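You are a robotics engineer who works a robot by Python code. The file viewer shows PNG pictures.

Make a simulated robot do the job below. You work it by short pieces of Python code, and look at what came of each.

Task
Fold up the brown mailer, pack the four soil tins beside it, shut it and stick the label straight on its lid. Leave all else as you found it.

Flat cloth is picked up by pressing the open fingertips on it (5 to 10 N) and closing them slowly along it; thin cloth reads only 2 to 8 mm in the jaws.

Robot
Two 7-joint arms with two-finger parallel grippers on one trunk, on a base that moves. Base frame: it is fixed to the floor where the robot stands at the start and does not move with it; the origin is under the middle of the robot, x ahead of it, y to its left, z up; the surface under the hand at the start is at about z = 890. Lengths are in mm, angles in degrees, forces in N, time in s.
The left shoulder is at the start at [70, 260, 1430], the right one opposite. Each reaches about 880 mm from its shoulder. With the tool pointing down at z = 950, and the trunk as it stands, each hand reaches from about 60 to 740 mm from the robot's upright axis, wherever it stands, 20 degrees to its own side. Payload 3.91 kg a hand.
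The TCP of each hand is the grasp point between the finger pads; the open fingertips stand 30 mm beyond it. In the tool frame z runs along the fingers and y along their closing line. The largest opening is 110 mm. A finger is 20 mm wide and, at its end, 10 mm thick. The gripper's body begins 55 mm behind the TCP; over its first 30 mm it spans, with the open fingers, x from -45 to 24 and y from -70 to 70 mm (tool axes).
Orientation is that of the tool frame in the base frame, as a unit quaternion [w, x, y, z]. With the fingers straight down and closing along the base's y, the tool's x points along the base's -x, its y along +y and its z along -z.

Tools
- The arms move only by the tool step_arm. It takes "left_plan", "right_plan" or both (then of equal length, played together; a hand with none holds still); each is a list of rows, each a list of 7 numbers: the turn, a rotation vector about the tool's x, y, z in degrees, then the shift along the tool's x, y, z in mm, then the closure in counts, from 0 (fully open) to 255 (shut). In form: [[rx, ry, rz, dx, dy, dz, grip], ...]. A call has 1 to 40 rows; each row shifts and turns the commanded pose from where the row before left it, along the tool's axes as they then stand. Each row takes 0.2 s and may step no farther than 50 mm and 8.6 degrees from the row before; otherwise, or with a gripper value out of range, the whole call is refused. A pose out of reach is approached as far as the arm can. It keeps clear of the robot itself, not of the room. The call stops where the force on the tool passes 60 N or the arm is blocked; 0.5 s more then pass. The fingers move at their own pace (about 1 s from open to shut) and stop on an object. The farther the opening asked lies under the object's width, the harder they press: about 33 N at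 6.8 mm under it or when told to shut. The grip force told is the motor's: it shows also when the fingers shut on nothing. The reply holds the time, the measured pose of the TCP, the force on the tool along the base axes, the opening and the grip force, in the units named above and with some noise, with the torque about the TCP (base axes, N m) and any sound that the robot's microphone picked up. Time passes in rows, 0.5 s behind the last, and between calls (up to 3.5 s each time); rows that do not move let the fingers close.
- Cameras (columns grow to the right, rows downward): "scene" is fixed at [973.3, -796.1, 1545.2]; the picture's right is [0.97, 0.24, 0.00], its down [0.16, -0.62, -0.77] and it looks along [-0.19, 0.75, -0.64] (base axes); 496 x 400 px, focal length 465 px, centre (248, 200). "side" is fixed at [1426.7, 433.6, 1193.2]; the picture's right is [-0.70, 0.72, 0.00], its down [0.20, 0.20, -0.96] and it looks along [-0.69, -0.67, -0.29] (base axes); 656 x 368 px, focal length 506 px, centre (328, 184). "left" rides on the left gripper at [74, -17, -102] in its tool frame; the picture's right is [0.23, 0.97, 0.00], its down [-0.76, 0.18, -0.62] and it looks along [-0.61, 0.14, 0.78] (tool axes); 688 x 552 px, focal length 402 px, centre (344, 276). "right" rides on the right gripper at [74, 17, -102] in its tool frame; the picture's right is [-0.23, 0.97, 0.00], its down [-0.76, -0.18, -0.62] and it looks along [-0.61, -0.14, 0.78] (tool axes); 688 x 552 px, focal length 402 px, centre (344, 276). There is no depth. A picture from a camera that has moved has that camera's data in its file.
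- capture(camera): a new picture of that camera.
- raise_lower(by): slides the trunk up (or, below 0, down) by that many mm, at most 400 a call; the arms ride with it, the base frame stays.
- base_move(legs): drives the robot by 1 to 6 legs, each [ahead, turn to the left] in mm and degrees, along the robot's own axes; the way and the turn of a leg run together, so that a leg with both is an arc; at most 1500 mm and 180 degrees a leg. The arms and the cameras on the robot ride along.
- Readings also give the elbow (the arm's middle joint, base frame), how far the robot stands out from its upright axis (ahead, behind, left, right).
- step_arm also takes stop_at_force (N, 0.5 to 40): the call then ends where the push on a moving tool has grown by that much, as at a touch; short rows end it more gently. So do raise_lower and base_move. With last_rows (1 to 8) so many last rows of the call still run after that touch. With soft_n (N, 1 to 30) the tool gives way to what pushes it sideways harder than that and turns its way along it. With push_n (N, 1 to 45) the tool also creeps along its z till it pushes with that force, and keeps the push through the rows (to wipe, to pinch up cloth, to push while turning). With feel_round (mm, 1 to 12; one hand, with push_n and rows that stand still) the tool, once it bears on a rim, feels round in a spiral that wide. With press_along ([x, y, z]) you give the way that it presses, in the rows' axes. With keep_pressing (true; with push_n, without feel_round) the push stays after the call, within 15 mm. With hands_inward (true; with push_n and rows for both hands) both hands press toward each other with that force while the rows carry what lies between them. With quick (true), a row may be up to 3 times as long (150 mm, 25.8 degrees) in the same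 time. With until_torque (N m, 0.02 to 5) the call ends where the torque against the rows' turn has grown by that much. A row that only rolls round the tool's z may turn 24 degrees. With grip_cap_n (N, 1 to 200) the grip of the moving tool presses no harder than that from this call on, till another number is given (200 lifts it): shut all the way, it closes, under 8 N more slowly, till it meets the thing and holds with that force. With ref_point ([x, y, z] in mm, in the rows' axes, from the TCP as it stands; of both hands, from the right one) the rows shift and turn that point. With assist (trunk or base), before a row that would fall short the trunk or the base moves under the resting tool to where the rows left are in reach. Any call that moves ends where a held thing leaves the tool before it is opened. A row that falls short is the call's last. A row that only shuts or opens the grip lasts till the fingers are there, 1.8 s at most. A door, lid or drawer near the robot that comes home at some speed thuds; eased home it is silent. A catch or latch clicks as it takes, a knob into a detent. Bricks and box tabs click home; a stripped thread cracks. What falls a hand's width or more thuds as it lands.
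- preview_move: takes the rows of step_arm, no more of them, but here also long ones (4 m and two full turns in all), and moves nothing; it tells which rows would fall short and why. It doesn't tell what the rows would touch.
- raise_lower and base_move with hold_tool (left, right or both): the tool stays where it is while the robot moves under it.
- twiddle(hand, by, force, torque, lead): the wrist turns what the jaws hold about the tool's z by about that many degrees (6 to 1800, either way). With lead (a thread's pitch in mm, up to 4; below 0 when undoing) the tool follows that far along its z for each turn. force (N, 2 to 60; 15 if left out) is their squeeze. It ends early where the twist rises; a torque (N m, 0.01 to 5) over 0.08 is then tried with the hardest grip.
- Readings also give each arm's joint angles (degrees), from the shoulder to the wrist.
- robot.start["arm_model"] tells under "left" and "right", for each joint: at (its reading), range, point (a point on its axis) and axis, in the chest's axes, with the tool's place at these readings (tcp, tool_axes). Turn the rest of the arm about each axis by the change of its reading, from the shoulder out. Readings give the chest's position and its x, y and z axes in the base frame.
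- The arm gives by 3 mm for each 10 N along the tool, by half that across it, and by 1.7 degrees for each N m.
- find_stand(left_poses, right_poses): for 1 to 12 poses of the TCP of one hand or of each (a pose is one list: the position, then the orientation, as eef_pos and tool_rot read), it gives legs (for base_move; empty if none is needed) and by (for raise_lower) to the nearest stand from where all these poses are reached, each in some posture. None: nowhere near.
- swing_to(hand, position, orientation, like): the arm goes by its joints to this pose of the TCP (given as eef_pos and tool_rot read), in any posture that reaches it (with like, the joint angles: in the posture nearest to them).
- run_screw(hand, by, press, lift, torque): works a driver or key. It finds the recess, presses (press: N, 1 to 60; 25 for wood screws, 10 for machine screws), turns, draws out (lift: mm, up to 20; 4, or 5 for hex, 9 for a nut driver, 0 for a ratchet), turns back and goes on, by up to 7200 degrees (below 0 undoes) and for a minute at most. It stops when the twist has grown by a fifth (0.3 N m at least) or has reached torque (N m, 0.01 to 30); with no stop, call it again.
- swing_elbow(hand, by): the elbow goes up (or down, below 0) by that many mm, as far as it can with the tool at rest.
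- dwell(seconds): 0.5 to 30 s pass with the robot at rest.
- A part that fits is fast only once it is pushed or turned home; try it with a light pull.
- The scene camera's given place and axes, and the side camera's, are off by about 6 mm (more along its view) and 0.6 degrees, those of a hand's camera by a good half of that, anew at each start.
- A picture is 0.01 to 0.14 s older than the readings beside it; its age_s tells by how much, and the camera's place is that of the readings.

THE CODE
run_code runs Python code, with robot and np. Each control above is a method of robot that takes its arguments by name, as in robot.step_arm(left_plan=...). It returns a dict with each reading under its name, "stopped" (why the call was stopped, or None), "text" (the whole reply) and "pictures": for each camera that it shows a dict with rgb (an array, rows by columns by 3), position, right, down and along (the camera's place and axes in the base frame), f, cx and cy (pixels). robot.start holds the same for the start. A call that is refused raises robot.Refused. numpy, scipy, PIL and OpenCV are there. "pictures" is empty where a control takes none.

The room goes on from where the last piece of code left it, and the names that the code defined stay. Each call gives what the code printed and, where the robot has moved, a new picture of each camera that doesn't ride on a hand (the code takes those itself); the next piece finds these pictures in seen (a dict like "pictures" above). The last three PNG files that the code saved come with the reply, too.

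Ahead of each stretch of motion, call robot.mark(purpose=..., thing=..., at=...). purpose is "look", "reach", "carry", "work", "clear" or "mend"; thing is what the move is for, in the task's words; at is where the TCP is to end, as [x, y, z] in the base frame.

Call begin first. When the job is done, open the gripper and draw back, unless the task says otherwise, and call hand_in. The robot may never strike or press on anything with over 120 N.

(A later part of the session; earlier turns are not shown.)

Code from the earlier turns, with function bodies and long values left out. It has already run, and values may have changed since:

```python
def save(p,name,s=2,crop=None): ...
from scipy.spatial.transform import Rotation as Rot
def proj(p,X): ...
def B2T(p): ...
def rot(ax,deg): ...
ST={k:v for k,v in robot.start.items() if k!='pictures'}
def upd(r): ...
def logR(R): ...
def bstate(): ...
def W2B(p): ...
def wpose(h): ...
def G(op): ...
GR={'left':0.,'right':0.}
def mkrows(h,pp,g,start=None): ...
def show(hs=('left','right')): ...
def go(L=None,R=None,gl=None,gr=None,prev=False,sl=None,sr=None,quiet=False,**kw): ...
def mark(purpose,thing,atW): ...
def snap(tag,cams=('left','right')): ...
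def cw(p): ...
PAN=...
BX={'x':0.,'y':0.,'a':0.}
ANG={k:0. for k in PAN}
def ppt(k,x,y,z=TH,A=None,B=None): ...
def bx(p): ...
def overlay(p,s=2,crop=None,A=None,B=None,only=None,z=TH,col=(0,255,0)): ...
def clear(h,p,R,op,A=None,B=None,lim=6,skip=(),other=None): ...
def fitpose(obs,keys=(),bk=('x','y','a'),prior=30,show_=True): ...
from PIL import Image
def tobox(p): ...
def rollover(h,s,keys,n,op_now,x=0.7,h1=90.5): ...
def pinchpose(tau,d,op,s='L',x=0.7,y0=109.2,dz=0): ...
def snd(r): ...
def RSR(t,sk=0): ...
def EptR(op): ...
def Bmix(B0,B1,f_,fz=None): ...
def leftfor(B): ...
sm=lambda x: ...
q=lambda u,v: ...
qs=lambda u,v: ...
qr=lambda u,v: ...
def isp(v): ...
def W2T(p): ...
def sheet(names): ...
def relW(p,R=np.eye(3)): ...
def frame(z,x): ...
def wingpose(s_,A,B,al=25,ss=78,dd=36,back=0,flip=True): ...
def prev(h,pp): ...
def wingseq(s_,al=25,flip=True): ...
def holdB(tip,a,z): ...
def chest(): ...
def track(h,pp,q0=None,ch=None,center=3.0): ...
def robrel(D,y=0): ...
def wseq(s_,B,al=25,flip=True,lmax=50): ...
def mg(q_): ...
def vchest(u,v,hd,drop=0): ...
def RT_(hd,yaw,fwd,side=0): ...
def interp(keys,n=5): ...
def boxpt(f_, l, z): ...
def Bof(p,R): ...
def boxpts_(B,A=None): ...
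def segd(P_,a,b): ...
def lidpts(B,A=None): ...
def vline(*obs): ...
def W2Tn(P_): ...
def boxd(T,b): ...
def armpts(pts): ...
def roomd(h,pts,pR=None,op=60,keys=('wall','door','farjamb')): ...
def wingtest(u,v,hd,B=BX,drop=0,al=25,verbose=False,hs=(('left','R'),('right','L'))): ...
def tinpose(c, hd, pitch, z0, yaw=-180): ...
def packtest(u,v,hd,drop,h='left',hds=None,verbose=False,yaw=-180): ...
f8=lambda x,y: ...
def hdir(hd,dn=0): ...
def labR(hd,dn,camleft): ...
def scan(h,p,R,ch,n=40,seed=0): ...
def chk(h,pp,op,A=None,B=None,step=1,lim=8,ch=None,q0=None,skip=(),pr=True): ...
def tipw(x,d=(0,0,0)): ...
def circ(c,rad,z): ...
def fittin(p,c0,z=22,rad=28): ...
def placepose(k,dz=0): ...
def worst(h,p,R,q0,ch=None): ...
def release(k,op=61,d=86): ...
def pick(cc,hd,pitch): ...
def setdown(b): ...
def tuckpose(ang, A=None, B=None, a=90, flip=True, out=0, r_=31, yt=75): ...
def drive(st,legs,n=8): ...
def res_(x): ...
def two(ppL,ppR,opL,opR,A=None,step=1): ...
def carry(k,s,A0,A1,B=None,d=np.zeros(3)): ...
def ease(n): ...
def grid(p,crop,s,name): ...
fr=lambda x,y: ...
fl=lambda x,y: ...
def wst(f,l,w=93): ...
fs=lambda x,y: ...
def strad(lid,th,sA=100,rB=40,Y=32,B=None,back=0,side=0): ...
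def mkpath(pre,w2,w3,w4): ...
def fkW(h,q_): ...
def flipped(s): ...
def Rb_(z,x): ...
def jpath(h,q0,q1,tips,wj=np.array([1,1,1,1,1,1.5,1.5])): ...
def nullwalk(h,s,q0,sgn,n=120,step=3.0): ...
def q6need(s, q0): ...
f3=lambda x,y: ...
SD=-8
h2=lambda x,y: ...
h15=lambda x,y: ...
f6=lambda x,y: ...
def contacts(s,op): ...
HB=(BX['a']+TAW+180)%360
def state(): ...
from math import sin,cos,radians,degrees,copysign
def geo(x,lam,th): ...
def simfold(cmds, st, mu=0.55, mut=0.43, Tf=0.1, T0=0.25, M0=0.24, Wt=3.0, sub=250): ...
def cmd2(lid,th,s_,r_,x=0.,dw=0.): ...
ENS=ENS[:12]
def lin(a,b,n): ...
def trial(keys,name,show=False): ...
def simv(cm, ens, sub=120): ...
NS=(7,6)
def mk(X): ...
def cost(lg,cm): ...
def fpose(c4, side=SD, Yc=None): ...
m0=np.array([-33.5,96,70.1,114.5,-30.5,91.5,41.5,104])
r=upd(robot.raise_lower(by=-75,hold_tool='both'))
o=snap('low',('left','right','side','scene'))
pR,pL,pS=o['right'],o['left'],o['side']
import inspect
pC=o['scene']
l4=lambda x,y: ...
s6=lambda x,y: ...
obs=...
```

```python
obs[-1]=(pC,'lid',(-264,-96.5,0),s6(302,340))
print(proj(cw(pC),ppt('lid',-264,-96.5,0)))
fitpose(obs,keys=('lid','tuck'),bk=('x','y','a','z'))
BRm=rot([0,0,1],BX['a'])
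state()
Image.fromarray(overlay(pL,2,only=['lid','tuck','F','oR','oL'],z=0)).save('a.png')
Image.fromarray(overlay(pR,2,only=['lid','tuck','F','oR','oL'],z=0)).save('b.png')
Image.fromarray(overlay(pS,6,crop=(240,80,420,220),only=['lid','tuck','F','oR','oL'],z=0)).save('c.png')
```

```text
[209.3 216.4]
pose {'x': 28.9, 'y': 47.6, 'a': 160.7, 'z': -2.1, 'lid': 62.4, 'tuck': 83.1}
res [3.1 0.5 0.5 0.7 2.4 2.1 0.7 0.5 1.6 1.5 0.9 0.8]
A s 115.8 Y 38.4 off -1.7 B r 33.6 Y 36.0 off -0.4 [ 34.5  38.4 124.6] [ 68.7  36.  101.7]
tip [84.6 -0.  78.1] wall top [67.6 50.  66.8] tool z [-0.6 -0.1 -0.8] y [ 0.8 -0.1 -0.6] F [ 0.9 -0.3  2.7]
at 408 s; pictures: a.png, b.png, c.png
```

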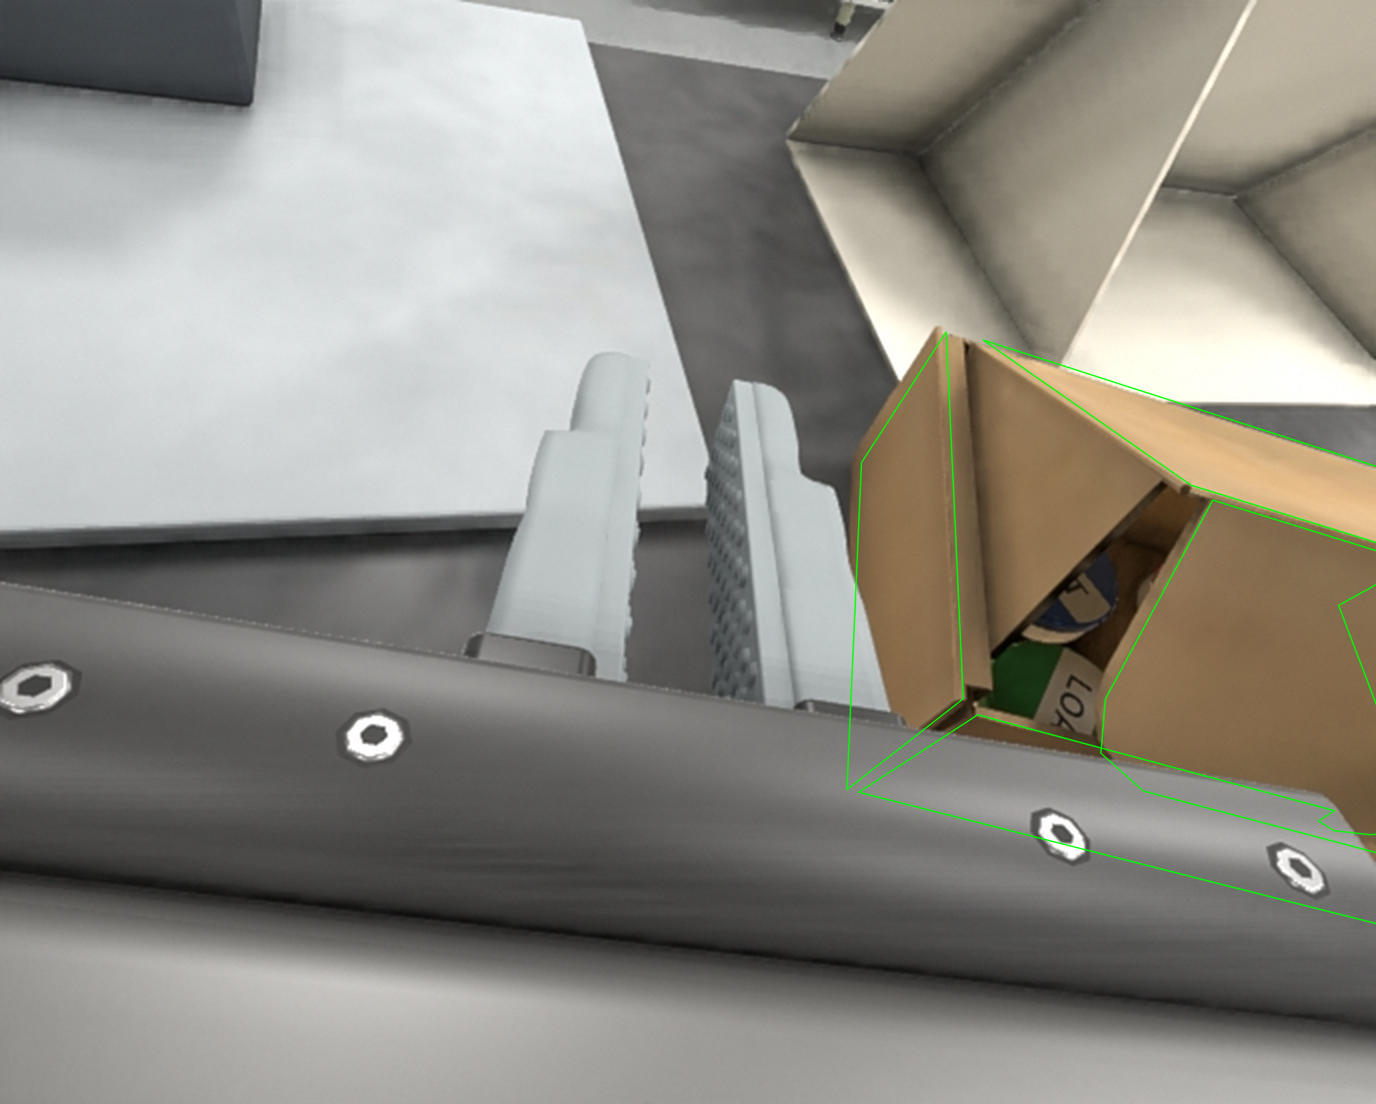

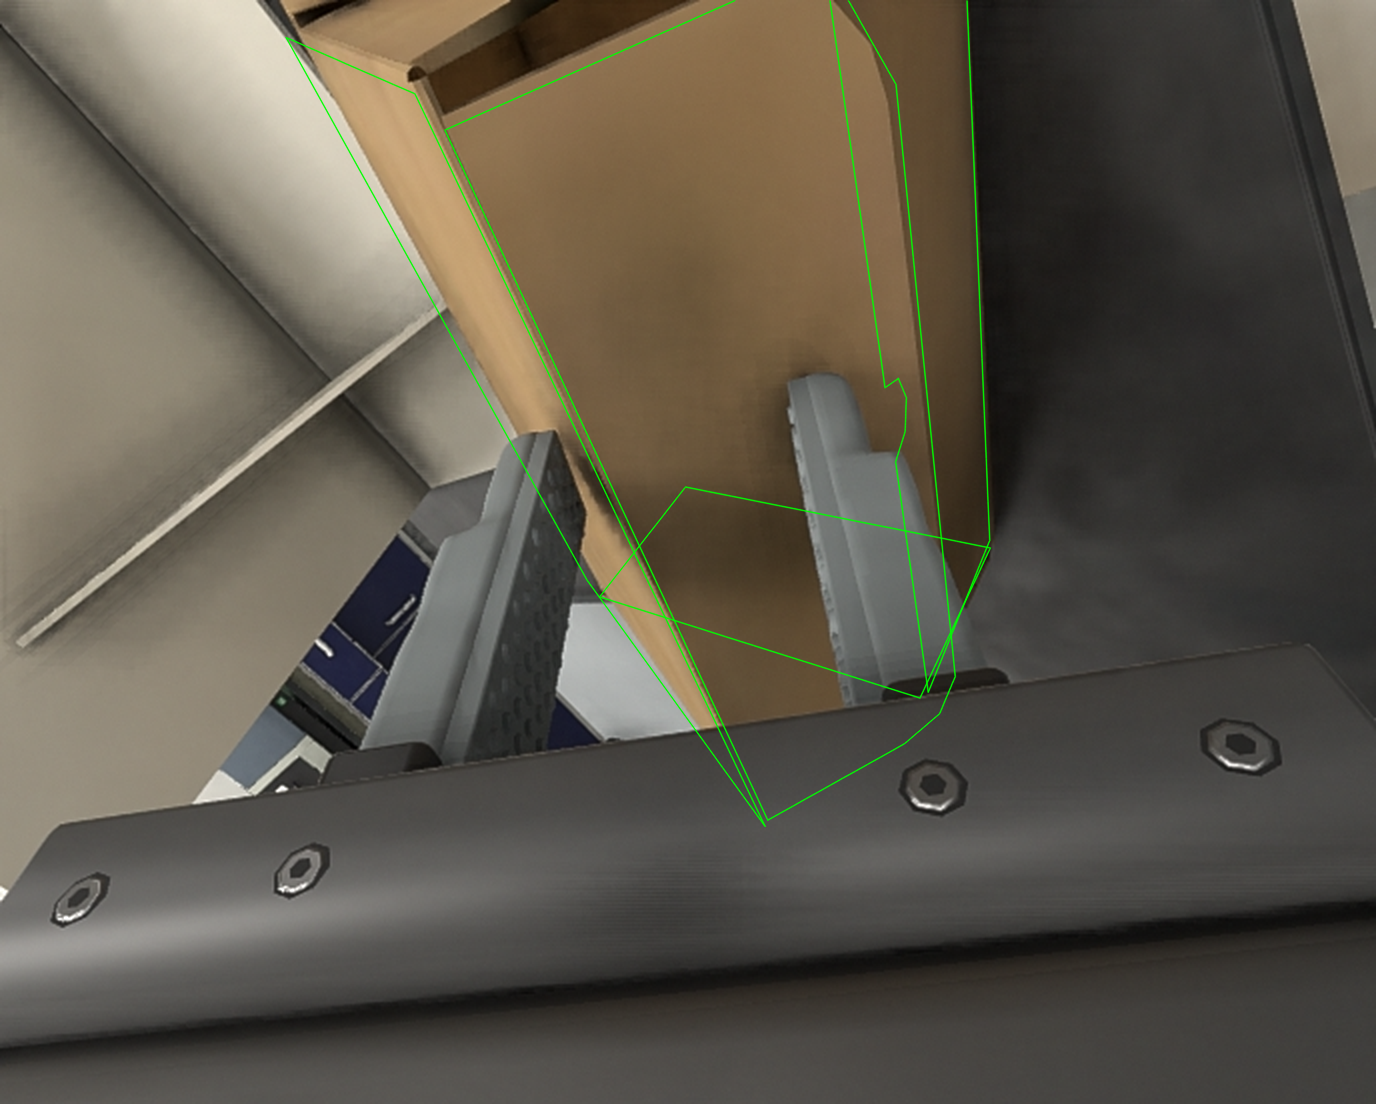

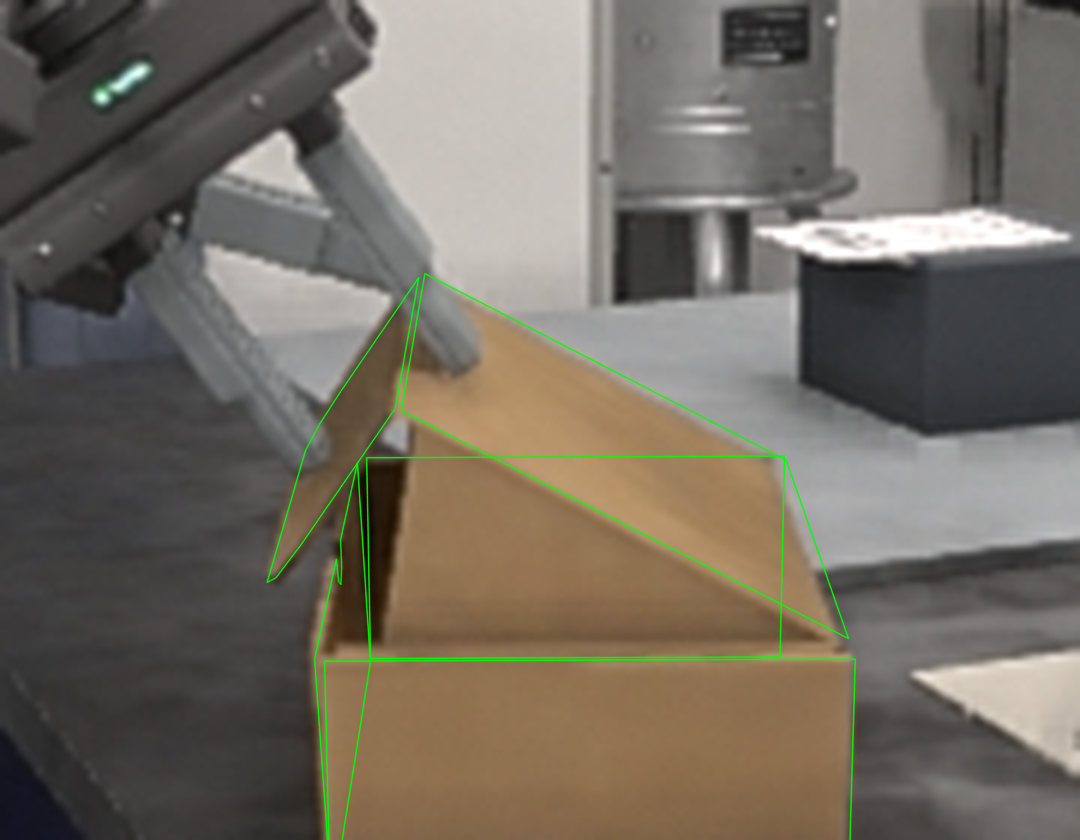

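```python
import copy
from math import atan2,hypot,degrees
print(NS)
sR=wpose('right');A_,B_=contacts(sR,ST['right_gripper_width']);a_,b_=tobox(A_),tobox(B_)
# place the sim fingers exactly on the fitted panels
lam=radians(90-ANG['lid']);th=radians(ANG['tuck'])
def onl(s,lam): return np.array([-66+s*cos(lam)-1.35*sin(lam),69.85+s*sin(lam)+1.35*cos(lam)])
def ont(r,lam,th): return np.array([-66+129.5*cos(lam)+r*cos(lam-th)-1.35*sin(lam-th),69.85+129.5*sin(lam)+r*sin(lam-th)+1.35*cos(lam-th)])
print(onl(115,lam),ont(33.6,lam,th),a_,b_)
```

```text
(7, 6)
[ 35.3 124.3] [ 68.9 102.8] [ 34.5  38.4 124.6] [ 68.7  36.  101.7]
at 408 s; pictures: none, as the robot has not moved
```

```python
def mkens(lam,th,A,B,n=None,seed=0):
    out=[]
    for e in ENS:
        s=dict(e[2]);s.update(x=0.,lam=lam,th=th,dx=0.6,dz=0.7,dw=0.3)
        Ac=np.array(A)-[0.6,0.7];Bc=np.array(B)-[0.6,0.7];d=Bc-Ac;w=np.linalg.norm(d);c=(Ac+Bc)/2
        s['cmd']=(c[0],c[1],degrees(atan2(-d[1],d[0])),w-0.3);out.append((e[0],e[1],s))
    return out
lam0=radians(27.4)
EN2=mkens(lam0,th,onl(114.5,lam0)-[0,0.3],ont(33.8,lam0,th)-[0.3,0.2])
P00=np.array([34.5,124.0,68.7,101.7])
np.set_printoptions(linewidth=200,suppress=True,precision=1)
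cm=mk(m0[None]);lg,P0=simv(cm,EN2);print(P0)
print('x lam th s r NA NB Fx Fz tipX tipZ')
for j in range(cm.shape[1]): print(j,lg[0,:,j].mean(0),'|',lg[0,:,j,9].min().round(),lg[0,:,j,9].max().round())
print(lg[0,:,-1])
for e in EN2: print({k:round(v,2) for k,v in e[1].items()})
```

```text
[ 34.6 122.7  68.1 101.5]
x lam th s r NA NB Fx Fz tipX tipZ
0 [ -1.   27.6  79.1 105.4  33.8   0.    2.8   2.2   1.8  88.4  81.3] | 87.0 90.0
1 [-2.  27.8 76.1 95.8 33.8  0.   2.6  2.   1.7 90.8 84. ] | 89.0 93.0
2 [-2.8 28.1 73.4 85.9 33.7  0.   2.5  1.9  1.6 92.8 86.8] | 91.0 95.0
3 [-3.3 28.4 71.1 75.9 33.6  0.   2.3  1.8  1.5 94.4 89.4] | 92.0 97.0
4 [-3.5 28.7 69.  65.6 33.5  0.   2.1  1.6  1.4 95.7 91.9] | 93.0 98.0
5 [-3.7 29.  67.1 55.3 33.3  0.   2.   1.5  1.4 96.8 94.5] | 94.0 99.0
6 [-3.7 29.4 65.4 44.9 33.1  0.   1.8  1.3  1.3 97.8 97. ] | 95.0 101.0
7 [-6.5 29.4 68.8 47.8 32.8  0.   2.7  2.2  1.7 95.6 93.9] | 93.0 99.0
8 [-8.9 29.3 73.1 50.1 31.8  1.8  3.5  2.3  2.9 92.6 90.4] | 90.0 96.0
9 [-9.5 28.9 79.  50.8 28.9  4.3  4.9  2.3  4.7 88.1 85. ] | 85.0 93.0
10 [-9.9 28.5 86.3 51.4 26.5  7.1  6.9  2.5  6.3 82.  79.4] | 78.0 89.0
11 [-10.3  28.5  95.   51.9  25.2  11.2   9.2   2.4   8.3  73.8  74.8] | 69.0 83.0
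12 [-10.5  28.5 104.9  52.2  24.8  15.4  11.3   2.   10.3  63.6  71.5] | 58.0 76.0
13 [-10.5  28.5 106.6  52.1  24.7  14.6   9.2   1.5  10.1  61.8  71. ] | 56.0 74.0
[[-10.9  28.  106.3  52.4  23.8  14.1   9.3   1.8   9.6  62.2  69.8]
 [-11.1  27.1 106.1  52.9  22.3  11.3   8.4   2.9   8.7  62.4  68. ]
 [ -8.4  29.8 111.8  50.1  27.   14.6   8.2   0.6  10.4  56.3  72.8]
 [-10.4  30.1 106.4  51.5  27.3  20.   11.3  -0.2  12.2  62.   74.5]
 [ -9.2  29.9 110.9  50.3  27.1  16.9   8.1  -0.8  10.4  57.3  73.1]
 [-10.5  27.3 107.1  52.6  22.7  11.1   8.3   3.3   8.7  61.3  68.2]
 [ -9.6  30.2 109.6  50.6  27.6  18.7   9.   -1.1  11.3  58.6  74. ]
 [-13.3  25.8  98.7  55.3  20.1  10.5   9.9   4.6   8.8  70.1  66.9]
 [-10.   28.9 107.3  51.7  25.4  15.7  10.4   1.7  10.5  61.2  71.7]
 [ -8.5  30.6 110.7  50.1  28.2  17.4   9.6   0.2  11.6  57.5  74.6]
 [ -9.2  29.  110.2  50.8  25.6  14.3   8.8   1.2   9.7  58.1  71.3]
 [-15.   25.3  94.4  56.6  19.4  10.8   9.6   3.8   9.1  74.4  67.2]]
{'mu': 0.43, 'mut': 0.39, 'Tf': 0.04, 'T0': 0.14, 'M0': 0.22, 'Wt': 2.29}
{'mu': 0.32, 'mut': 0.38, 'Tf': 0.0, 'T0': 0.12, 'M0': 0.19, 'Wt': 2.78}
{'mu': 0.39, 'mut': 0.32, 'Tf': 0.0, 'T0': 0.2, 'M0': 0.22, 'Wt': 2.83}
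{'mu': 0.66, 'mut': 0.37, 'Tf': 0.04, 'T0': 0.18, 'M0': 0.31, 'Wt': 2.86}
{'mu': 0.6, 'mut': 0.39, 'Tf': 0.02, 'T0': 0.12, 'M0': 0.22, 'Wt': 2.22}
{'mu': 0.29, 'mut': 0.4, 'Tf': 0.0, 'T0': 0.13, 'M0': 0.19, 'Wt': 2.76}
{'mu': 0.67, 'mut': 0.34, 'Tf': 0.02, 'T0': 0.13, 'M0': 0.24, 'Wt': 2.99}
{'mu': 0.31, 'mut': 0.4, 'Tf': 0.03, 'T0': 0.14, 'M0': 0.23, 'Wt': 3.01}
{'mu': 0.46, 'mut': 0.39, 'Tf': 0.04, 'T0': 0.17, 'M0': 0.26, 'Wt': 2.66}
{'mu': 0.52, 'mut': 0.44, 'Tf': 0.0, 'T0': 0.18, 'M0': 0.27, 'Wt': 2.37}
{'mu': 0.45, 'mut': 0.41, 'Tf': 0.0, 'T0': 0.13, 'M0': 0.22, 'Wt': 2.6}
{'mu': 0.36, 'mut': 0.32, 'Tf': 0.09, 'T0': 0.15, 'M0': 0.23, 'Wt': 2.8}
at 408 s; pictures: none, as the robot has not moved
```

```python
import time
rng=np.random.default_rng(1)
def cost(X,ens,errs=((0,0),)):
    tot=0
    for e in errs:
        cm=mk(X);n=cm.shape[1];cm=cm+np.array([e[0],e[1],e[0],e[1]])*np.minimum(1,np.arange(1,n+1)/7)[None,:,None]
        lg,_=simv(cm,ens,60)
        tipX,tipZ=lg[...,9],lg[...,10]
        c=np.maximum(0,tipX[:,:,-1]-60)**2*0.3+np.maximum(0,52-tipX[:,:,-1])**2*0.05
        low=np.where(tipX>64,np.maximum(0,71.5-tipZ),0);c+=(low**2).max(-1)*1.5
        c+=np.abs(lg[...,0]).max(-1)*0.5+np.maximum(0,lg[...,5].max(-1)-20)**2*0.2+np.maximum(0,lg[...,1].max(-1)-34)**2*0.5+np.maximum(0,15-lg[...,4].min(-1))**2
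        tot=tot+c.mean(1)
    Xr=X.reshape(len(X),-1,4);w=np.hypot(Xr[...,2]-Xr[...,0],Xr[...,3]-Xr[...,1])
    return tot/len(errs)+(np.maximum(0,w-105.5)**2).sum(1)*5
t0=time.time();m=m0.copy();S=np.eye(8)*9
errs=((0,1.5),(0,-1.5))
print(cost(m[None],EN2,errs))
for it in range(14):
    X=rng.multivariate_normal(m,S,110);X[0]=m;c=cost(X,EN2,errs);el=X[np.argsort(c)[:18]];d=el-m;S=0.45*S+0.55*(d.T@d/len(el))+0.02*np.eye(8);m=el.mean(0)
    print(it,c[0].round(1),c.min().round(1),m)
    if time.time()-t0>45: break
m1=m.copy()
cm=mk(m1[None]);lg,P0=simv(cm,EN2)
for j in range(cm.shape[1]): print(j,lg[0,:,j].mean(0),'|',lg[0,:,j,9].min().round(),lg[0,:,j,9].max().round())
print(lg[0,:,-1])
```

```text
[24.9]
0 24.9 11.0 [-33.1  96.   68.6 112.6 -30.3  91.   39.2 102.2]
1 14.7 10.6 [-33.2  95.1  67.7 110.3 -32.   91.7  35.4 101.3]
2 9.8 8.8 [-32.9  94.5  67.8 108.9 -34.2  92.3  33.4 101.4]
3 9.7 9.4 [-32.5  95.1  68.4 109.4 -35.   91.9  33.3 100.2]
4 9.5 7.9 [-32.2  94.3  68.8 109.5 -35.8  91.1  33.9  99.4]
5 8.8 8.2 [-32.4  93.4  68.5 108.9 -36.4  90.   34.5  99.3]
6 8.8 7.8 [-33.1  92.6  68.6 108.8 -37.2  88.5  35.4  99. ]
7 7.9 7.1 [-33.8  91.6  68.9 108.5 -37.8  87.2  36.5  98.9]
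8 7.7 6.3 [-34.4  90.9  68.9 108.1 -38.   86.6  37.7  99.4]
9 7.7 6.4 [-34.7  90.3  68.3 107.9 -38.4  86.1  38.  100.2]
10 7.4 6.3 [-35.4  89.4  67.4 107.6 -39.   85.8  38.8 101.2]
11 6.5 5.8 [-35.8  88.8  67.  106.9 -39.2  85.5  39.1 101.4]
12 5.9 5.5 [-36.1  88.5  67.3 106.9 -39.   85.1  39.8 101.1]
13 5.5 5.4 [-36.6  88.5  67.  106.7 -38.6  85.1  40.3 100.9]
0 [ -1.1  27.3  80.1 104.7  33.9   0.    3.    2.3   2.   87.6  80. ] | 87.0 89.0
1 [-2.2 27.3 78.2 94.3 33.9  0.   2.9  2.2  2.  89.2 81.2] | 88.0 91.0
2 [-3.2 27.3 76.5 83.7 33.8  0.5  3.   2.1  2.  90.6 82.4] | 89.0 93.0
3 [-4.  27.3 74.7 73.2 33.6  1.3  2.9  2.2  2.5 92.  83.8] | 90.0 95.0
4 [-4.6 27.4 73.2 62.5 33.3  1.7  2.8  2.3  2.9 93.1 84.9] | 90.0 96.0
5 [-5.  27.4 72.1 51.6 33.   1.8  2.7  2.3  3.2 94.  85.8] | 91.0 97.0
6 [-5.4 27.4 71.2 40.6 32.7  1.9  2.7  2.3  3.3 94.6 86.7] | 91.0 98.0
7 [-6.1 27.3 75.6 40.9 30.1  3.8  4.1  2.6  4.7 91.3 82.9] | 88.0 95.0
8 [-6.8 27.1 81.2 41.  27.8  5.6  5.5  2.9  5.9 86.8 78.7] | 84.0 91.0
9 [-7.3 27.1 87.8 41.2 26.2  8.2  7.3  3.2  7.5 80.8 74.9] | 78.0 86.0
10 [-7.7 27.6 95.6 41.2 25.7 11.6  9.1  3.5  9.5 73.2 72.3] | 70.0 79.0
11 [ -7.9  28.1 104.3  41.2  25.7  14.3  10.5   3.9  11.6  64.3  70.6] | 61.0 70.0
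12 [ -8.   28.3 113.5  41.1  25.8  15.8  11.2   4.4  13.2  54.6  69.5] | 51.0 61.0
13 [ -7.9  28.2 115.1  41.   25.9  15.2   9.2   3.9  13.   52.8  69.3] | 49.0 60.0
[[ -7.5  28.1 116.6  40.4  25.8  14.    8.8   3.7  12.1  51.2  68.8]
 [ -8.   27.1 117.2  40.6  24.1  12.5   8.1   3.5  10.8  50.5  66.8]
 [ -6.6  29.2 117.5  39.8  27.6  14.5   8.    3.5  13.2  50.2  71.1]
 [ -9.8  28.9 108.5  43.2  26.3  20.2  12.1   4.8  16.4  59.9  71.4]
 [ -7.7  28.9 115.4  41.   26.8  16.3   8.2   3.8  13.9  52.5  70.5]
 [ -7.2  27.4 118.6  40.1  24.8  11.9   7.7   3.8  10.7  49.   67.4]
 [ -9.1  28.6 112.1  42.2  26.1  18.4   9.5   3.6  14.9  56.1  70.3]
 [ -9.2  26.7 113.6  41.8  23.2  13.8  10.2   3.9  11.6  54.4  66.2]
 [ -7.6  28.6 114.8  40.8  26.3  15.5  10.1   4.3  13.3  53.2  69.9]
 [ -7.1  29.5 114.7  40.9  27.8  16.5   9.8   5.   15.   53.3  71.9]
 [ -7.2  28.2 117.   40.2  26.1  14.    8.6   3.9  12.2  50.8  69.2]
 [ -8.2  27.8 115.4  40.8  25.2  15.    9.5   3.1  12.   52.5  68.3]]
at 408 s; pictures: none, as the robot has not moved
```

```python
def cost2(X):
    Xr=X.reshape(len(X),-1,4);tl=np.degrees(np.arctan2(Xr[:,1,3]-Xr[:,1,1],Xr[:,1,2]-Xr[:,1,0]))
    return cost(X,EN2,errs)+np.maximum(0,tl-10)**2*3
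t0=time.time();m=m1.copy();S=np.eye(8)*2.5
for it in range(12):
    X=rng.multivariate_normal(m,S,110);X[0]=m;c=cost2(X);el=X[np.argsort(c)[:18]];d=el-m;S=0.45*S+0.55*(d.T@d/len(el))+0.02*np.eye(8);m=el.mean(0)
    if time.time()-t0>40: break
print(c[0],m);m2=m.copy()
cm=mk(m2[None]);lg,P0=simv(cm,EN2)
for j in range(cm.shape[1]): print(j,cm[0,j],lg[0,:,j].mean(0),'|',lg[0,:,j,9].min().round(),lg[0,:,j,9].max().round())
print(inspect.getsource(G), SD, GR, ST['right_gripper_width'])
```

```text
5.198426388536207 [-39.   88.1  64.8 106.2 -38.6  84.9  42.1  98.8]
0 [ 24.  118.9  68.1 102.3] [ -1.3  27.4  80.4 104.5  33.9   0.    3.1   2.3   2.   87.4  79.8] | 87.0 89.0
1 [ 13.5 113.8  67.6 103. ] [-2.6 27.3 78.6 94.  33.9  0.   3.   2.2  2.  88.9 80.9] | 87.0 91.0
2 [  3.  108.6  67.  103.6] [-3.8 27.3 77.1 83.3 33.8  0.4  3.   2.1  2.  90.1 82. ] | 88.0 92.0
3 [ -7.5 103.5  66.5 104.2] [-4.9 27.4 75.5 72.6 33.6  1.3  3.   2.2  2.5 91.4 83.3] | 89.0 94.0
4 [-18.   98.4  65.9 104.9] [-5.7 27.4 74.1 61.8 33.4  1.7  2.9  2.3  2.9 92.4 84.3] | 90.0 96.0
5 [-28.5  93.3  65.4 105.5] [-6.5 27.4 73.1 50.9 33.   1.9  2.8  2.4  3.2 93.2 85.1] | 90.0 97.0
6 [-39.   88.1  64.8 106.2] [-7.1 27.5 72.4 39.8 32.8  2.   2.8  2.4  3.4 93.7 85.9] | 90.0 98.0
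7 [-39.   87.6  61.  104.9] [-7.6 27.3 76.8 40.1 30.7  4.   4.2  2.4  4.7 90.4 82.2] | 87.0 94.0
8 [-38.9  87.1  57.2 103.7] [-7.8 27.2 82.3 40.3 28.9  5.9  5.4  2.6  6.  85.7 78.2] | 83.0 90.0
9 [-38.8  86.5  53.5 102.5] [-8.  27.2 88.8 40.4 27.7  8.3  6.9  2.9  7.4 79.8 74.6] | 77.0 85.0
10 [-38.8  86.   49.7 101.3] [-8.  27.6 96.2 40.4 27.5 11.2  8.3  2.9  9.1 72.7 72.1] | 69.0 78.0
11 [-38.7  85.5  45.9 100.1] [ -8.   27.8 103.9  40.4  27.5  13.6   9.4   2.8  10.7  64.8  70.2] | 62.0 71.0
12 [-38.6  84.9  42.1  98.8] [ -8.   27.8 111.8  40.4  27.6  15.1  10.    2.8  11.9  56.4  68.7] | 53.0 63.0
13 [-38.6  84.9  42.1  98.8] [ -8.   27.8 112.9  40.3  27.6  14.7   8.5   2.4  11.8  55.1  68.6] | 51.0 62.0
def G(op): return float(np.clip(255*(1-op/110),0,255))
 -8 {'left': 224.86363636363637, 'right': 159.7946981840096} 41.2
at 408 s; pictures: none, as the robot has not moved
```

```python
DZ=np.array([0.,0.]);B0_=b_.copy()
s1,s2=m2[:4]+[0,.3,0,.3],m2[4:]+[0,.6,0,.6]
cur=np.array([a_[0],a_[2],b_[0],b_[2]])
n1=9
c1=[cur+(s1-cur)*(i+1)/n1 for i in range(n1)]
sd=[-8-6*(i+1)/n1 for i in range(n1)]
fp=[fpose(c,s) for c,s in zip(c1,sd)];pp1=[f[0] for f in fp];w1=[f[1] for f in fp]
p0c,w0c=fpose(cur,-8);print('start mismatch',p0c[0]-sR[0],np.degrees(logR(sR[1].T@p0c[1])),w0c)
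c2=[s1+(s2-s1)*(i+1)/6 for i in range(6)];fp=[fpose(c,-14) for c in c2];pp2=[f[0] for f in fp];w2=[f[1] for f in fp]
print(np.array(w1),np.array(w2))
print(np.array(mkrows('right',pp1+pp2,[G(w) for w in w1+w2])))
prev('right',pp1+pp2)
```

```text
start mismatch [-0.3  0.3 -0. ] [-0.4 -1.9 -3.3] 41.13152111899628
[ 45.8  51.6  58.2  65.3  72.9  80.8  88.8  97.1 105.4] [101.5  97.6  93.7  89.8  85.8  81.9]
[[-10.5  -2.3  -2.    0.2  -7.6   4.1 148.9]
 [ -8.   -0.7   1.3   0.9  -7.6   3.5 135.5]
 [ -6.3  -0.7   1.1   0.8  -7.1   2.9 120.2]
 [ -4.9  -0.7   0.9   0.8  -6.7   2.4 103.6]
 [ -3.9  -0.7   0.8   0.7  -6.3   2.   86. ]
 [ -3.2  -0.7   0.7   0.7  -6.    1.7  67.8]
 [ -2.6  -0.7   0.6   0.7  -5.8   1.4  49.1]
 [ -2.2  -0.7   0.5   0.6  -5.7   1.2  30. ]
 [ -1.8  -0.7   0.4   0.6  -5.5   1.   10.6]
 [  0.    0.   -0.    0.1  -2.    0.5  19.7]
 [  0.   -0.   -0.    0.1  -2.    0.5  28.8]
 [  0.   -0.   -0.    0.1  -2.    0.5  37.9]
 [  0.   -0.   -0.    0.1  -2.    0.5  46.9]
 [  0.    0.   -0.    0.1  -2.    0.5  56. ]
 [  0.    0.   -0.    0.1  -2.    0.5  65.1]]
right 15 every row is in reach
at 408 s; pictures: scene, side
```

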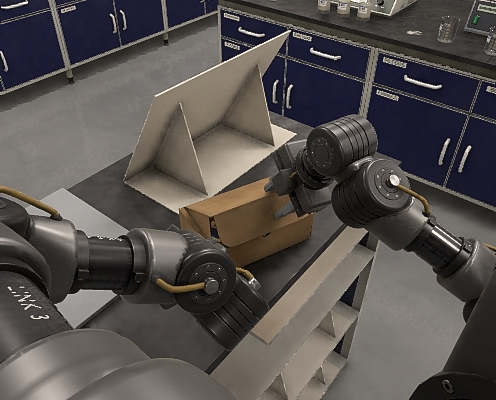

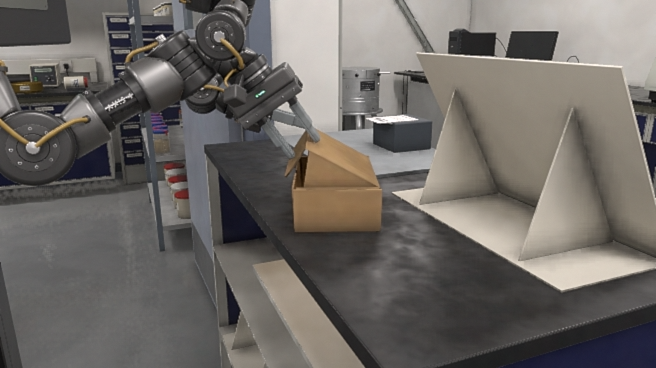

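```python
ts=np.array([.06,.13,.21,.30,.40,.5,.6,.7,.8,.9,1.])
dR=logR(p0c[1].T@sR[1])
pp1=[];w1=[]
for t in ts:
    (p,R),w=fpose(cur+(s1-cur)*t,-8-6*t)
    cpt=p+R@np.array([9.5,0,29.5]);R2=R@Rot.from_rotvec(dR*(1-t)).as_matrix();pp1.append((cpt-R2@np.array([9.5,0,29.5]),R2));w1.append(w)
w1=np.array(w1);w1l=np.r_[w1[:-1]+0.6*np.diff(w1),w1[-1]];print(w1l,np.diff(np.r_[41.2,w1l]))
print(np.array(mkrows('right',pp1,[G(w) for w in w1l])))
for q,e,_ in track('right',pp1+pp2): print(q.round(),np.round(e,1))
print(ST['right_joint angles']);print([ (j['range']) for j in robot.start['arm_model']['right']['joints']] if 'joints' in robot.start['arm_model']['right'] else robot.start['arm_model']['right'].keys())
prev('right',pp1+pp2)
two([wpose('left')],pp1,13,105)
```

```text
[ 45.4  49.2  54.   59.9  66.4  73.2  80.3  87.5  94.9 102.4 105.4] [4.2 3.8 4.8 5.9 6.5 6.8 7.1 7.2 7.4 7.5 3. ]
[[ -5.8  -0.2   0.4  -0.9  -4.4   2.3 149.8]
 [ -5.9  -0.2   0.5   0.3  -5.    2.4 141. ]
 [ -5.8  -0.4   0.5   0.4  -5.5   2.4 129.8]
 [ -5.4  -0.5   0.5   0.4  -5.8   2.4 116.2]
 [ -4.9  -0.6   0.4   0.5  -6.1   2.3 101.1]
 [ -4.   -0.7   0.3   0.5  -5.8   1.9  85.2]
 [ -3.3  -0.7   0.3   0.6  -5.5   1.6  68.9]
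 [ -2.7  -0.7   0.2   0.6  -5.3   1.4  52.1]
 [ -2.3  -0.8   0.1   0.6  -5.2   1.2  35. ]
 [ -1.9  -0.8   0.1   0.6  -5.    1.   17.6]
 [ -1.7  -0.8   0.1   0.6  -4.9   0.9  10.6]]
[ 32.  -8. -28.  91.  22. -96. -84.] 0.0
[  35.  -11.  -24.   87.   21. -100.  -86.] 0.0
[  38.  -13.  -21.   81.   21. -103.  -87.] 0.0
[  41.  -15.  -17.   75.   20. -106.  -89.] 0.0
[  45.  -16.  -14.   68.   20. -107.  -90.] 0.0
[  48.  -17.  -10.   62.   18. -108.  -91.] 0.0
[  51.  -18.   -6.   56.   16. -107.  -90.] 0.0
[  54.  -18.   -3.   50.   13. -107.  -89.] 0.0
[  56.  -18.    1.   44.   10. -105.  -87.] 0.0
[  60.  -18.    5.   37.    6. -103.  -84.] 0.0
[  63.  -17.    9.   29.   -1. -100.  -79.] 0.0
[ 65. -16.  11.  26.  -9. -99. -72.] 0.0
[ 67. -15.  12.  20. -17. -95. -65.] 0.0
[ 69. -15.  11.  17. -15. -93. -67.] 0.0
[ 69. -15.  11.  15.  -9. -92. -72.] 0.0
[ 71. -16.  11.  11.  -1. -90. -80.] 0.4
[ 71. -16.  11.  13.  -0. -91. -80.] 2.0
[30.1, -5.6, -32.8, 95.5, 24.4, -91.1, -82.2]
dict_keys(['at', 'range', 'point', 'axis', 'slides', 'tcp', 'tool_axes'])
right 17 every row is in reach
hands [119, 123, 128, 134, 140, 146, 149, 151, 154, 156, 159]
at 408 s; pictures: scene, side
```

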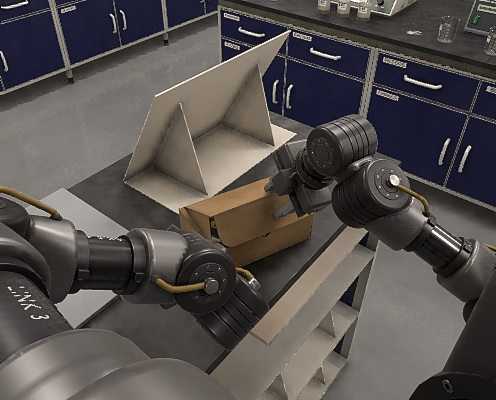

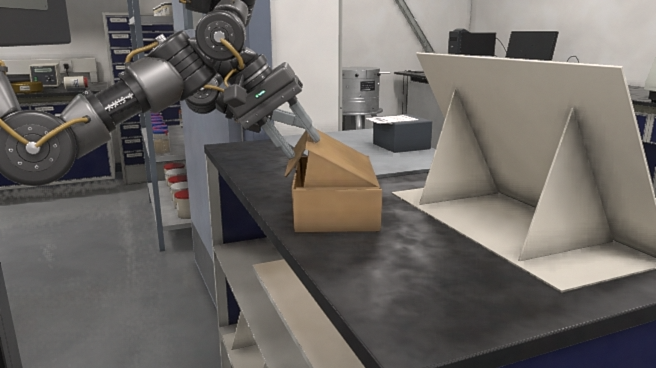

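```python
def build(SL):
    pp1=[];w1=[]
    for t in ts:
        (p,R),w=fpose(cur+(s1-cur)*t,-8+(SL+8)*t)
        cpt=p+R@np.array([9.5,0,29.5]);R2=R@Rot.from_rotvec(dR*(1-t)).as_matrix();pp1.append((cpt-R2@np.array([9.5,0,29.5]),R2));w1.append(w)
    fp=[fpose(c,SL) for c in c2]
    return pp1,[f[0] for f in fp]
for SL in (-18,-22,-26):
    pp1,pp2=build(SL);tr=track('right',pp1+pp2);print(SL,[tr[i][0].round() for i in (3,6,10,16)],max(x[1] for x in tr).round(1))
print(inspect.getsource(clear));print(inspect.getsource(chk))
print(robot.start['arm_model']['right']['range'])
```

```text
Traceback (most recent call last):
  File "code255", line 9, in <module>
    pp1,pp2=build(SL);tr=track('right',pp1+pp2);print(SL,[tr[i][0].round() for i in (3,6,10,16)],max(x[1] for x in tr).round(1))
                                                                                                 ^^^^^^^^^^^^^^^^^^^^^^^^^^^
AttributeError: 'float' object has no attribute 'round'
at 408 s; pictures: none, as the robot has not moved
```

```python
for SL in (-18,-22,-26):
    pp1,pp2=build(SL);tr=track('right',pp1+pp2);print(SL,[tr[i][0].round() for i in (3,6,10,16)],round(max(x[1] for x in tr),1))
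print(robot.start['arm_model']['right']['range'])
```

```text
-18 [array([  41.,  -15.,  -16.,   75.,   20., -106.,  -90.]), array([  50.,  -18.,   -4.,   56.,   16., -107.,  -92.]), array([  62.,  -17.,   12.,   31.,    1., -101.,  -83.]), array([ 71., -15.,  15.,  12.,  -2., -90., -80.])] 0.2
-22 [array([  41.,  -15.,  -14.,   75.,   20., -106.,  -91.]), array([  50.,  -18.,   -1.,   57.,   17., -107.,  -94.]), array([  61.,  -17.,   16.,   33.,    2., -102.,  -85.]), array([ 69., -13.,  19.,  15., -11., -91., -74.])] 0.0
-26 [array([  40.,  -16.,  -13.,   76.,   20., -105.,  -92.]), array([  50.,  -19.,    1.,   57.,   17., -107.,  -95.]), array([  61.,  -17.,   20.,   34.,    3., -102.,  -88.]), array([ 68., -12.,  24.,  16., -16., -91., -71.])] 0.0
[[-66.0, 170.0], [-23.0, 147.0], [-147.0, 147.0], [2.0, 144.0], [-84.0, 84.0], [-115.0, 115.0], [-172.0, 172.0]]
at 408 s; pictures: none, as the robot has not moved
```

```python
pp1,pp2=build(-18)
for ex in (5,10,15,20):
    pe=(pp2[-1][0]+BRm@np.array([-ex,0,0]),pp2[-1][1]);r=robot.preview_move(right_plan=mkrows('right',pp1+pp2+[pe],100));print(ex,r['text'][:200])
tr=track('right',pp1+pp2);print([tobox(x).round() for x in tr[-1][2]])
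print(HB,bstate(),B2T(W2B(bx([-68.85,108.85,0])))[:2],W2T(bx([-68.85,108.85,0])),W2T(bx([-68.85,-108.85,0])),W2T(bx([68.85,108.85,0])),W2T(bx([68.85,-108.85,0])))
```

```text
5 right hand would fall short: row 18 (row 18: the arm is stretched; short by 5.0 mm and 0.0 degrees; the last pose is in reach with the trunk moved by -50.0 mm; with assist the robot looks for a place 
10 right hand would fall short: row 18 (row 18: the arm is stretched; short by 10.0 mm and 0.0 degrees; the last pose is in reach with the trunk moved by -50.0 mm; with assist the robot looks for a place
15 right hand would fall short: row 18 (row 18: the arm is stretched; short by 14.0 mm and 0.0 degrees; the last pose is in reach with the trunk moved by -100.0 mm; with assist the robot looks for a plac
20 right hand would fall short: row 18 (row 18: the arm is stretched; short by 19.0 mm and 0.0 degrees; the last pose is in reach with the trunk moved by -150.0 mm; with assist the robot looks for a plac
[array([623., 137., 461.]), array([628., 209., 461.]), array([523., 188., 424.]), array([266., 146., 367.]), array([ 42., 107., 310.]), array([-34.,  95., 301.]), array([-25.,  78., 250.])]
157.7138984018968 (np.float64(1406.5), np.float64(-113.9), 154.2) [773.8 320.6] [773.8 320.6   0. ] [692.5 118.6   0. ] [901.6 269.1   0. ] [820.2  67.2   0. ]
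at 408 s; pictures: scene, side
```

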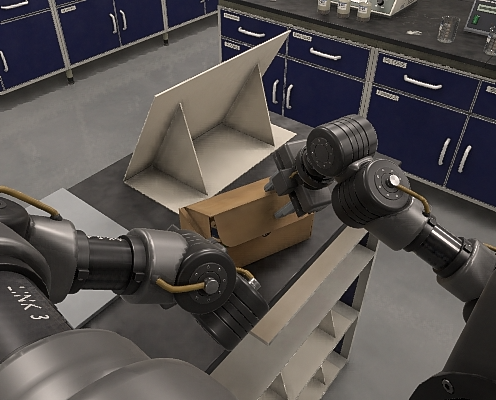

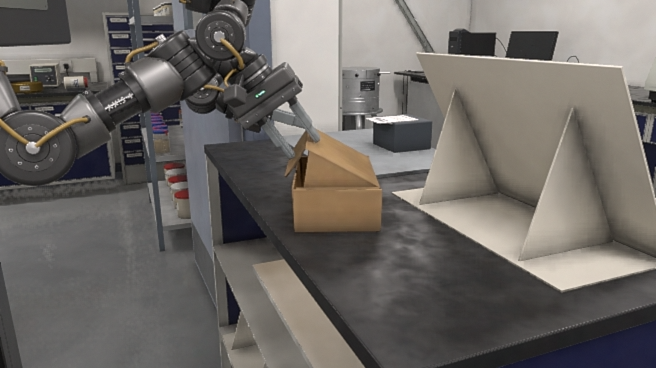

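```python
c0,A0=chest();x,y,h=ST['robot x, y, heading'];fw=np.array([cos(radians(h)),sin(radians(h)),0])
pe=(pp2[-1][0]+BRm@np.array([-10,0,0]),pp2[-1][1])
for d,dz in ((15,0),(25,0),(35,0),(35,40),(50,70)):
    tr=track('right',[sR]*3+pp1+pp2+[pe],ch=(c0+fw*d+[0,0,dz],A0));Q=np.array([x[0] for x in tr])
    print(d,dz,'q6 min',Q[:,5].min().round(),'q5',Q[:,4].min().round(),Q[:,4].max().round(),[Q[i].round() for i in (2,13,19,20)],round(max(x[1] for x in tr),1))
```

```text
15 0 q6 min -110.0 q5 -25.0 24.0 [array([ 29.,  -4., -35.,  99.,  23., -92., -79.]), array([  57.,  -19.,    8.,   41.,   11., -106.,  -90.]), array([ 63., -15.,  17.,  28., -25., -99., -61.]), array([ 68., -14.,  16.,  16., -19., -93., -65.])] 0.0
25 0 q6 min -112.0 q5 -7.0 25.0 [array([ 28.,  -3., -37., 101.,  25., -93., -79.]), array([  55.,  -19.,    5.,   46.,   14., -109.,  -93.]), array([  57.,  -18.,   11.,   41.,   -0., -105.,  -81.]), array([  61.,  -17.,   14.,   33.,   -7., -101.,  -76.])] 0.0
35 0 q6 min -114.0 q5 6.0 26.0 [array([ 28.,  -1., -39., 103.,  26., -94., -78.]), array([  52.,  -19.,    2.,   51.,   17., -112.,  -94.]), array([  55.,  -19.,    7.,   46.,    9., -108.,  -89.]), array([  57.,  -18.,    9.,   40.,    6., -105.,  -86.])] 0.0
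35 40 q6 min -108.0 q5 -30.0 23.0 [array([ 24.,  -2., -35.,  99.,  19., -88., -74.]), array([  51.,  -19.,    6.,   46.,   10., -105.,  -90.]), array([  55.,  -17.,   15.,   36.,  -21., -100.,  -65.]), array([ 62., -13.,  15.,  22., -30., -92., -56.])] 0.0
50 70 q6 min -106.0 q5 -37.0 22.0 [array([ 20.,  -1., -37.,  99.,  16., -84., -71.]), array([  47.,  -19.,    7.,   49.,    6., -104.,  -88.]), array([ 52., -16.,  16.,  36., -31., -98., -57.]), array([ 59., -12.,  13.,  22., -37., -89., -50.])] 0.0
at 408 s; pictures: none, as the robot has not moved
```

```python
w1l=np.r_[w1[:-1]+0.5*np.diff(w1),w1[-1]+0.2];print(np.diff(np.r_[41.2,w1l]))
mark('work','brown mailer',pp1[-1][0])
r=go(None,pp1,gr=[G(w) for w in w1l],stop_at_force=18)
print(snd(r) if callable(snd) else '')
state()
o=snap('wide',('left','right','side','scene'));pL,pR,pS,pC=o['left'],o['right'],o['side'],o['scene']
grid(pL,(400,140,688,400),4,'a.png');save(pR,'b.png',1.5);grid(pS,(240,80,420,220),6,'c.png')
```

```text
[3.9 3.7 4.7 5.8 6.5 6.8 7.  7.2 7.4 7.5 4. ]
rows 11 t 411.3 stopped: None {"right joints allow a turn about the tool's z of": [280.0, -120.0], 'stops so far': '1, the hardest at 104 N'}
left tcp [ 10.  254.3 126.9] tip [ 37.7 247.  118. ] z [0.92, -0.24, -0.3] x [0.29, -0.05, 0.95] F [0.  0.4 0.2] op 13.3 0.0 q [78, 23, -121, 109, -35, -95, -22]
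right tcp [ 10.   17.5 129.4] tip [  8.4  27.8 101.3] z [-0.05, 0.34, -0.94] x [-0.37, -0.88, -0.3] F [-0.4 -1.3  3.8] op 105.7 0.2 q [63, -18, 10, 30, 14, -100, -94]
[]
None
A s 34.7 Y 34.8 off -5.2 B r 26.5 Y 34.6 off -1.2 [-38.8  34.8  89.8] [ 65.4  34.6 108. ]
tip [84.6 -0.  78.1] wall top [67.6 50.  66.8] tool z [ 0.2 -0.3 -0.9] y [ 1.  -0.   0.2] F [-0.   1.4  3.8]
at 411 s; pictures: scene, side, a.png, b.png, c.png
```

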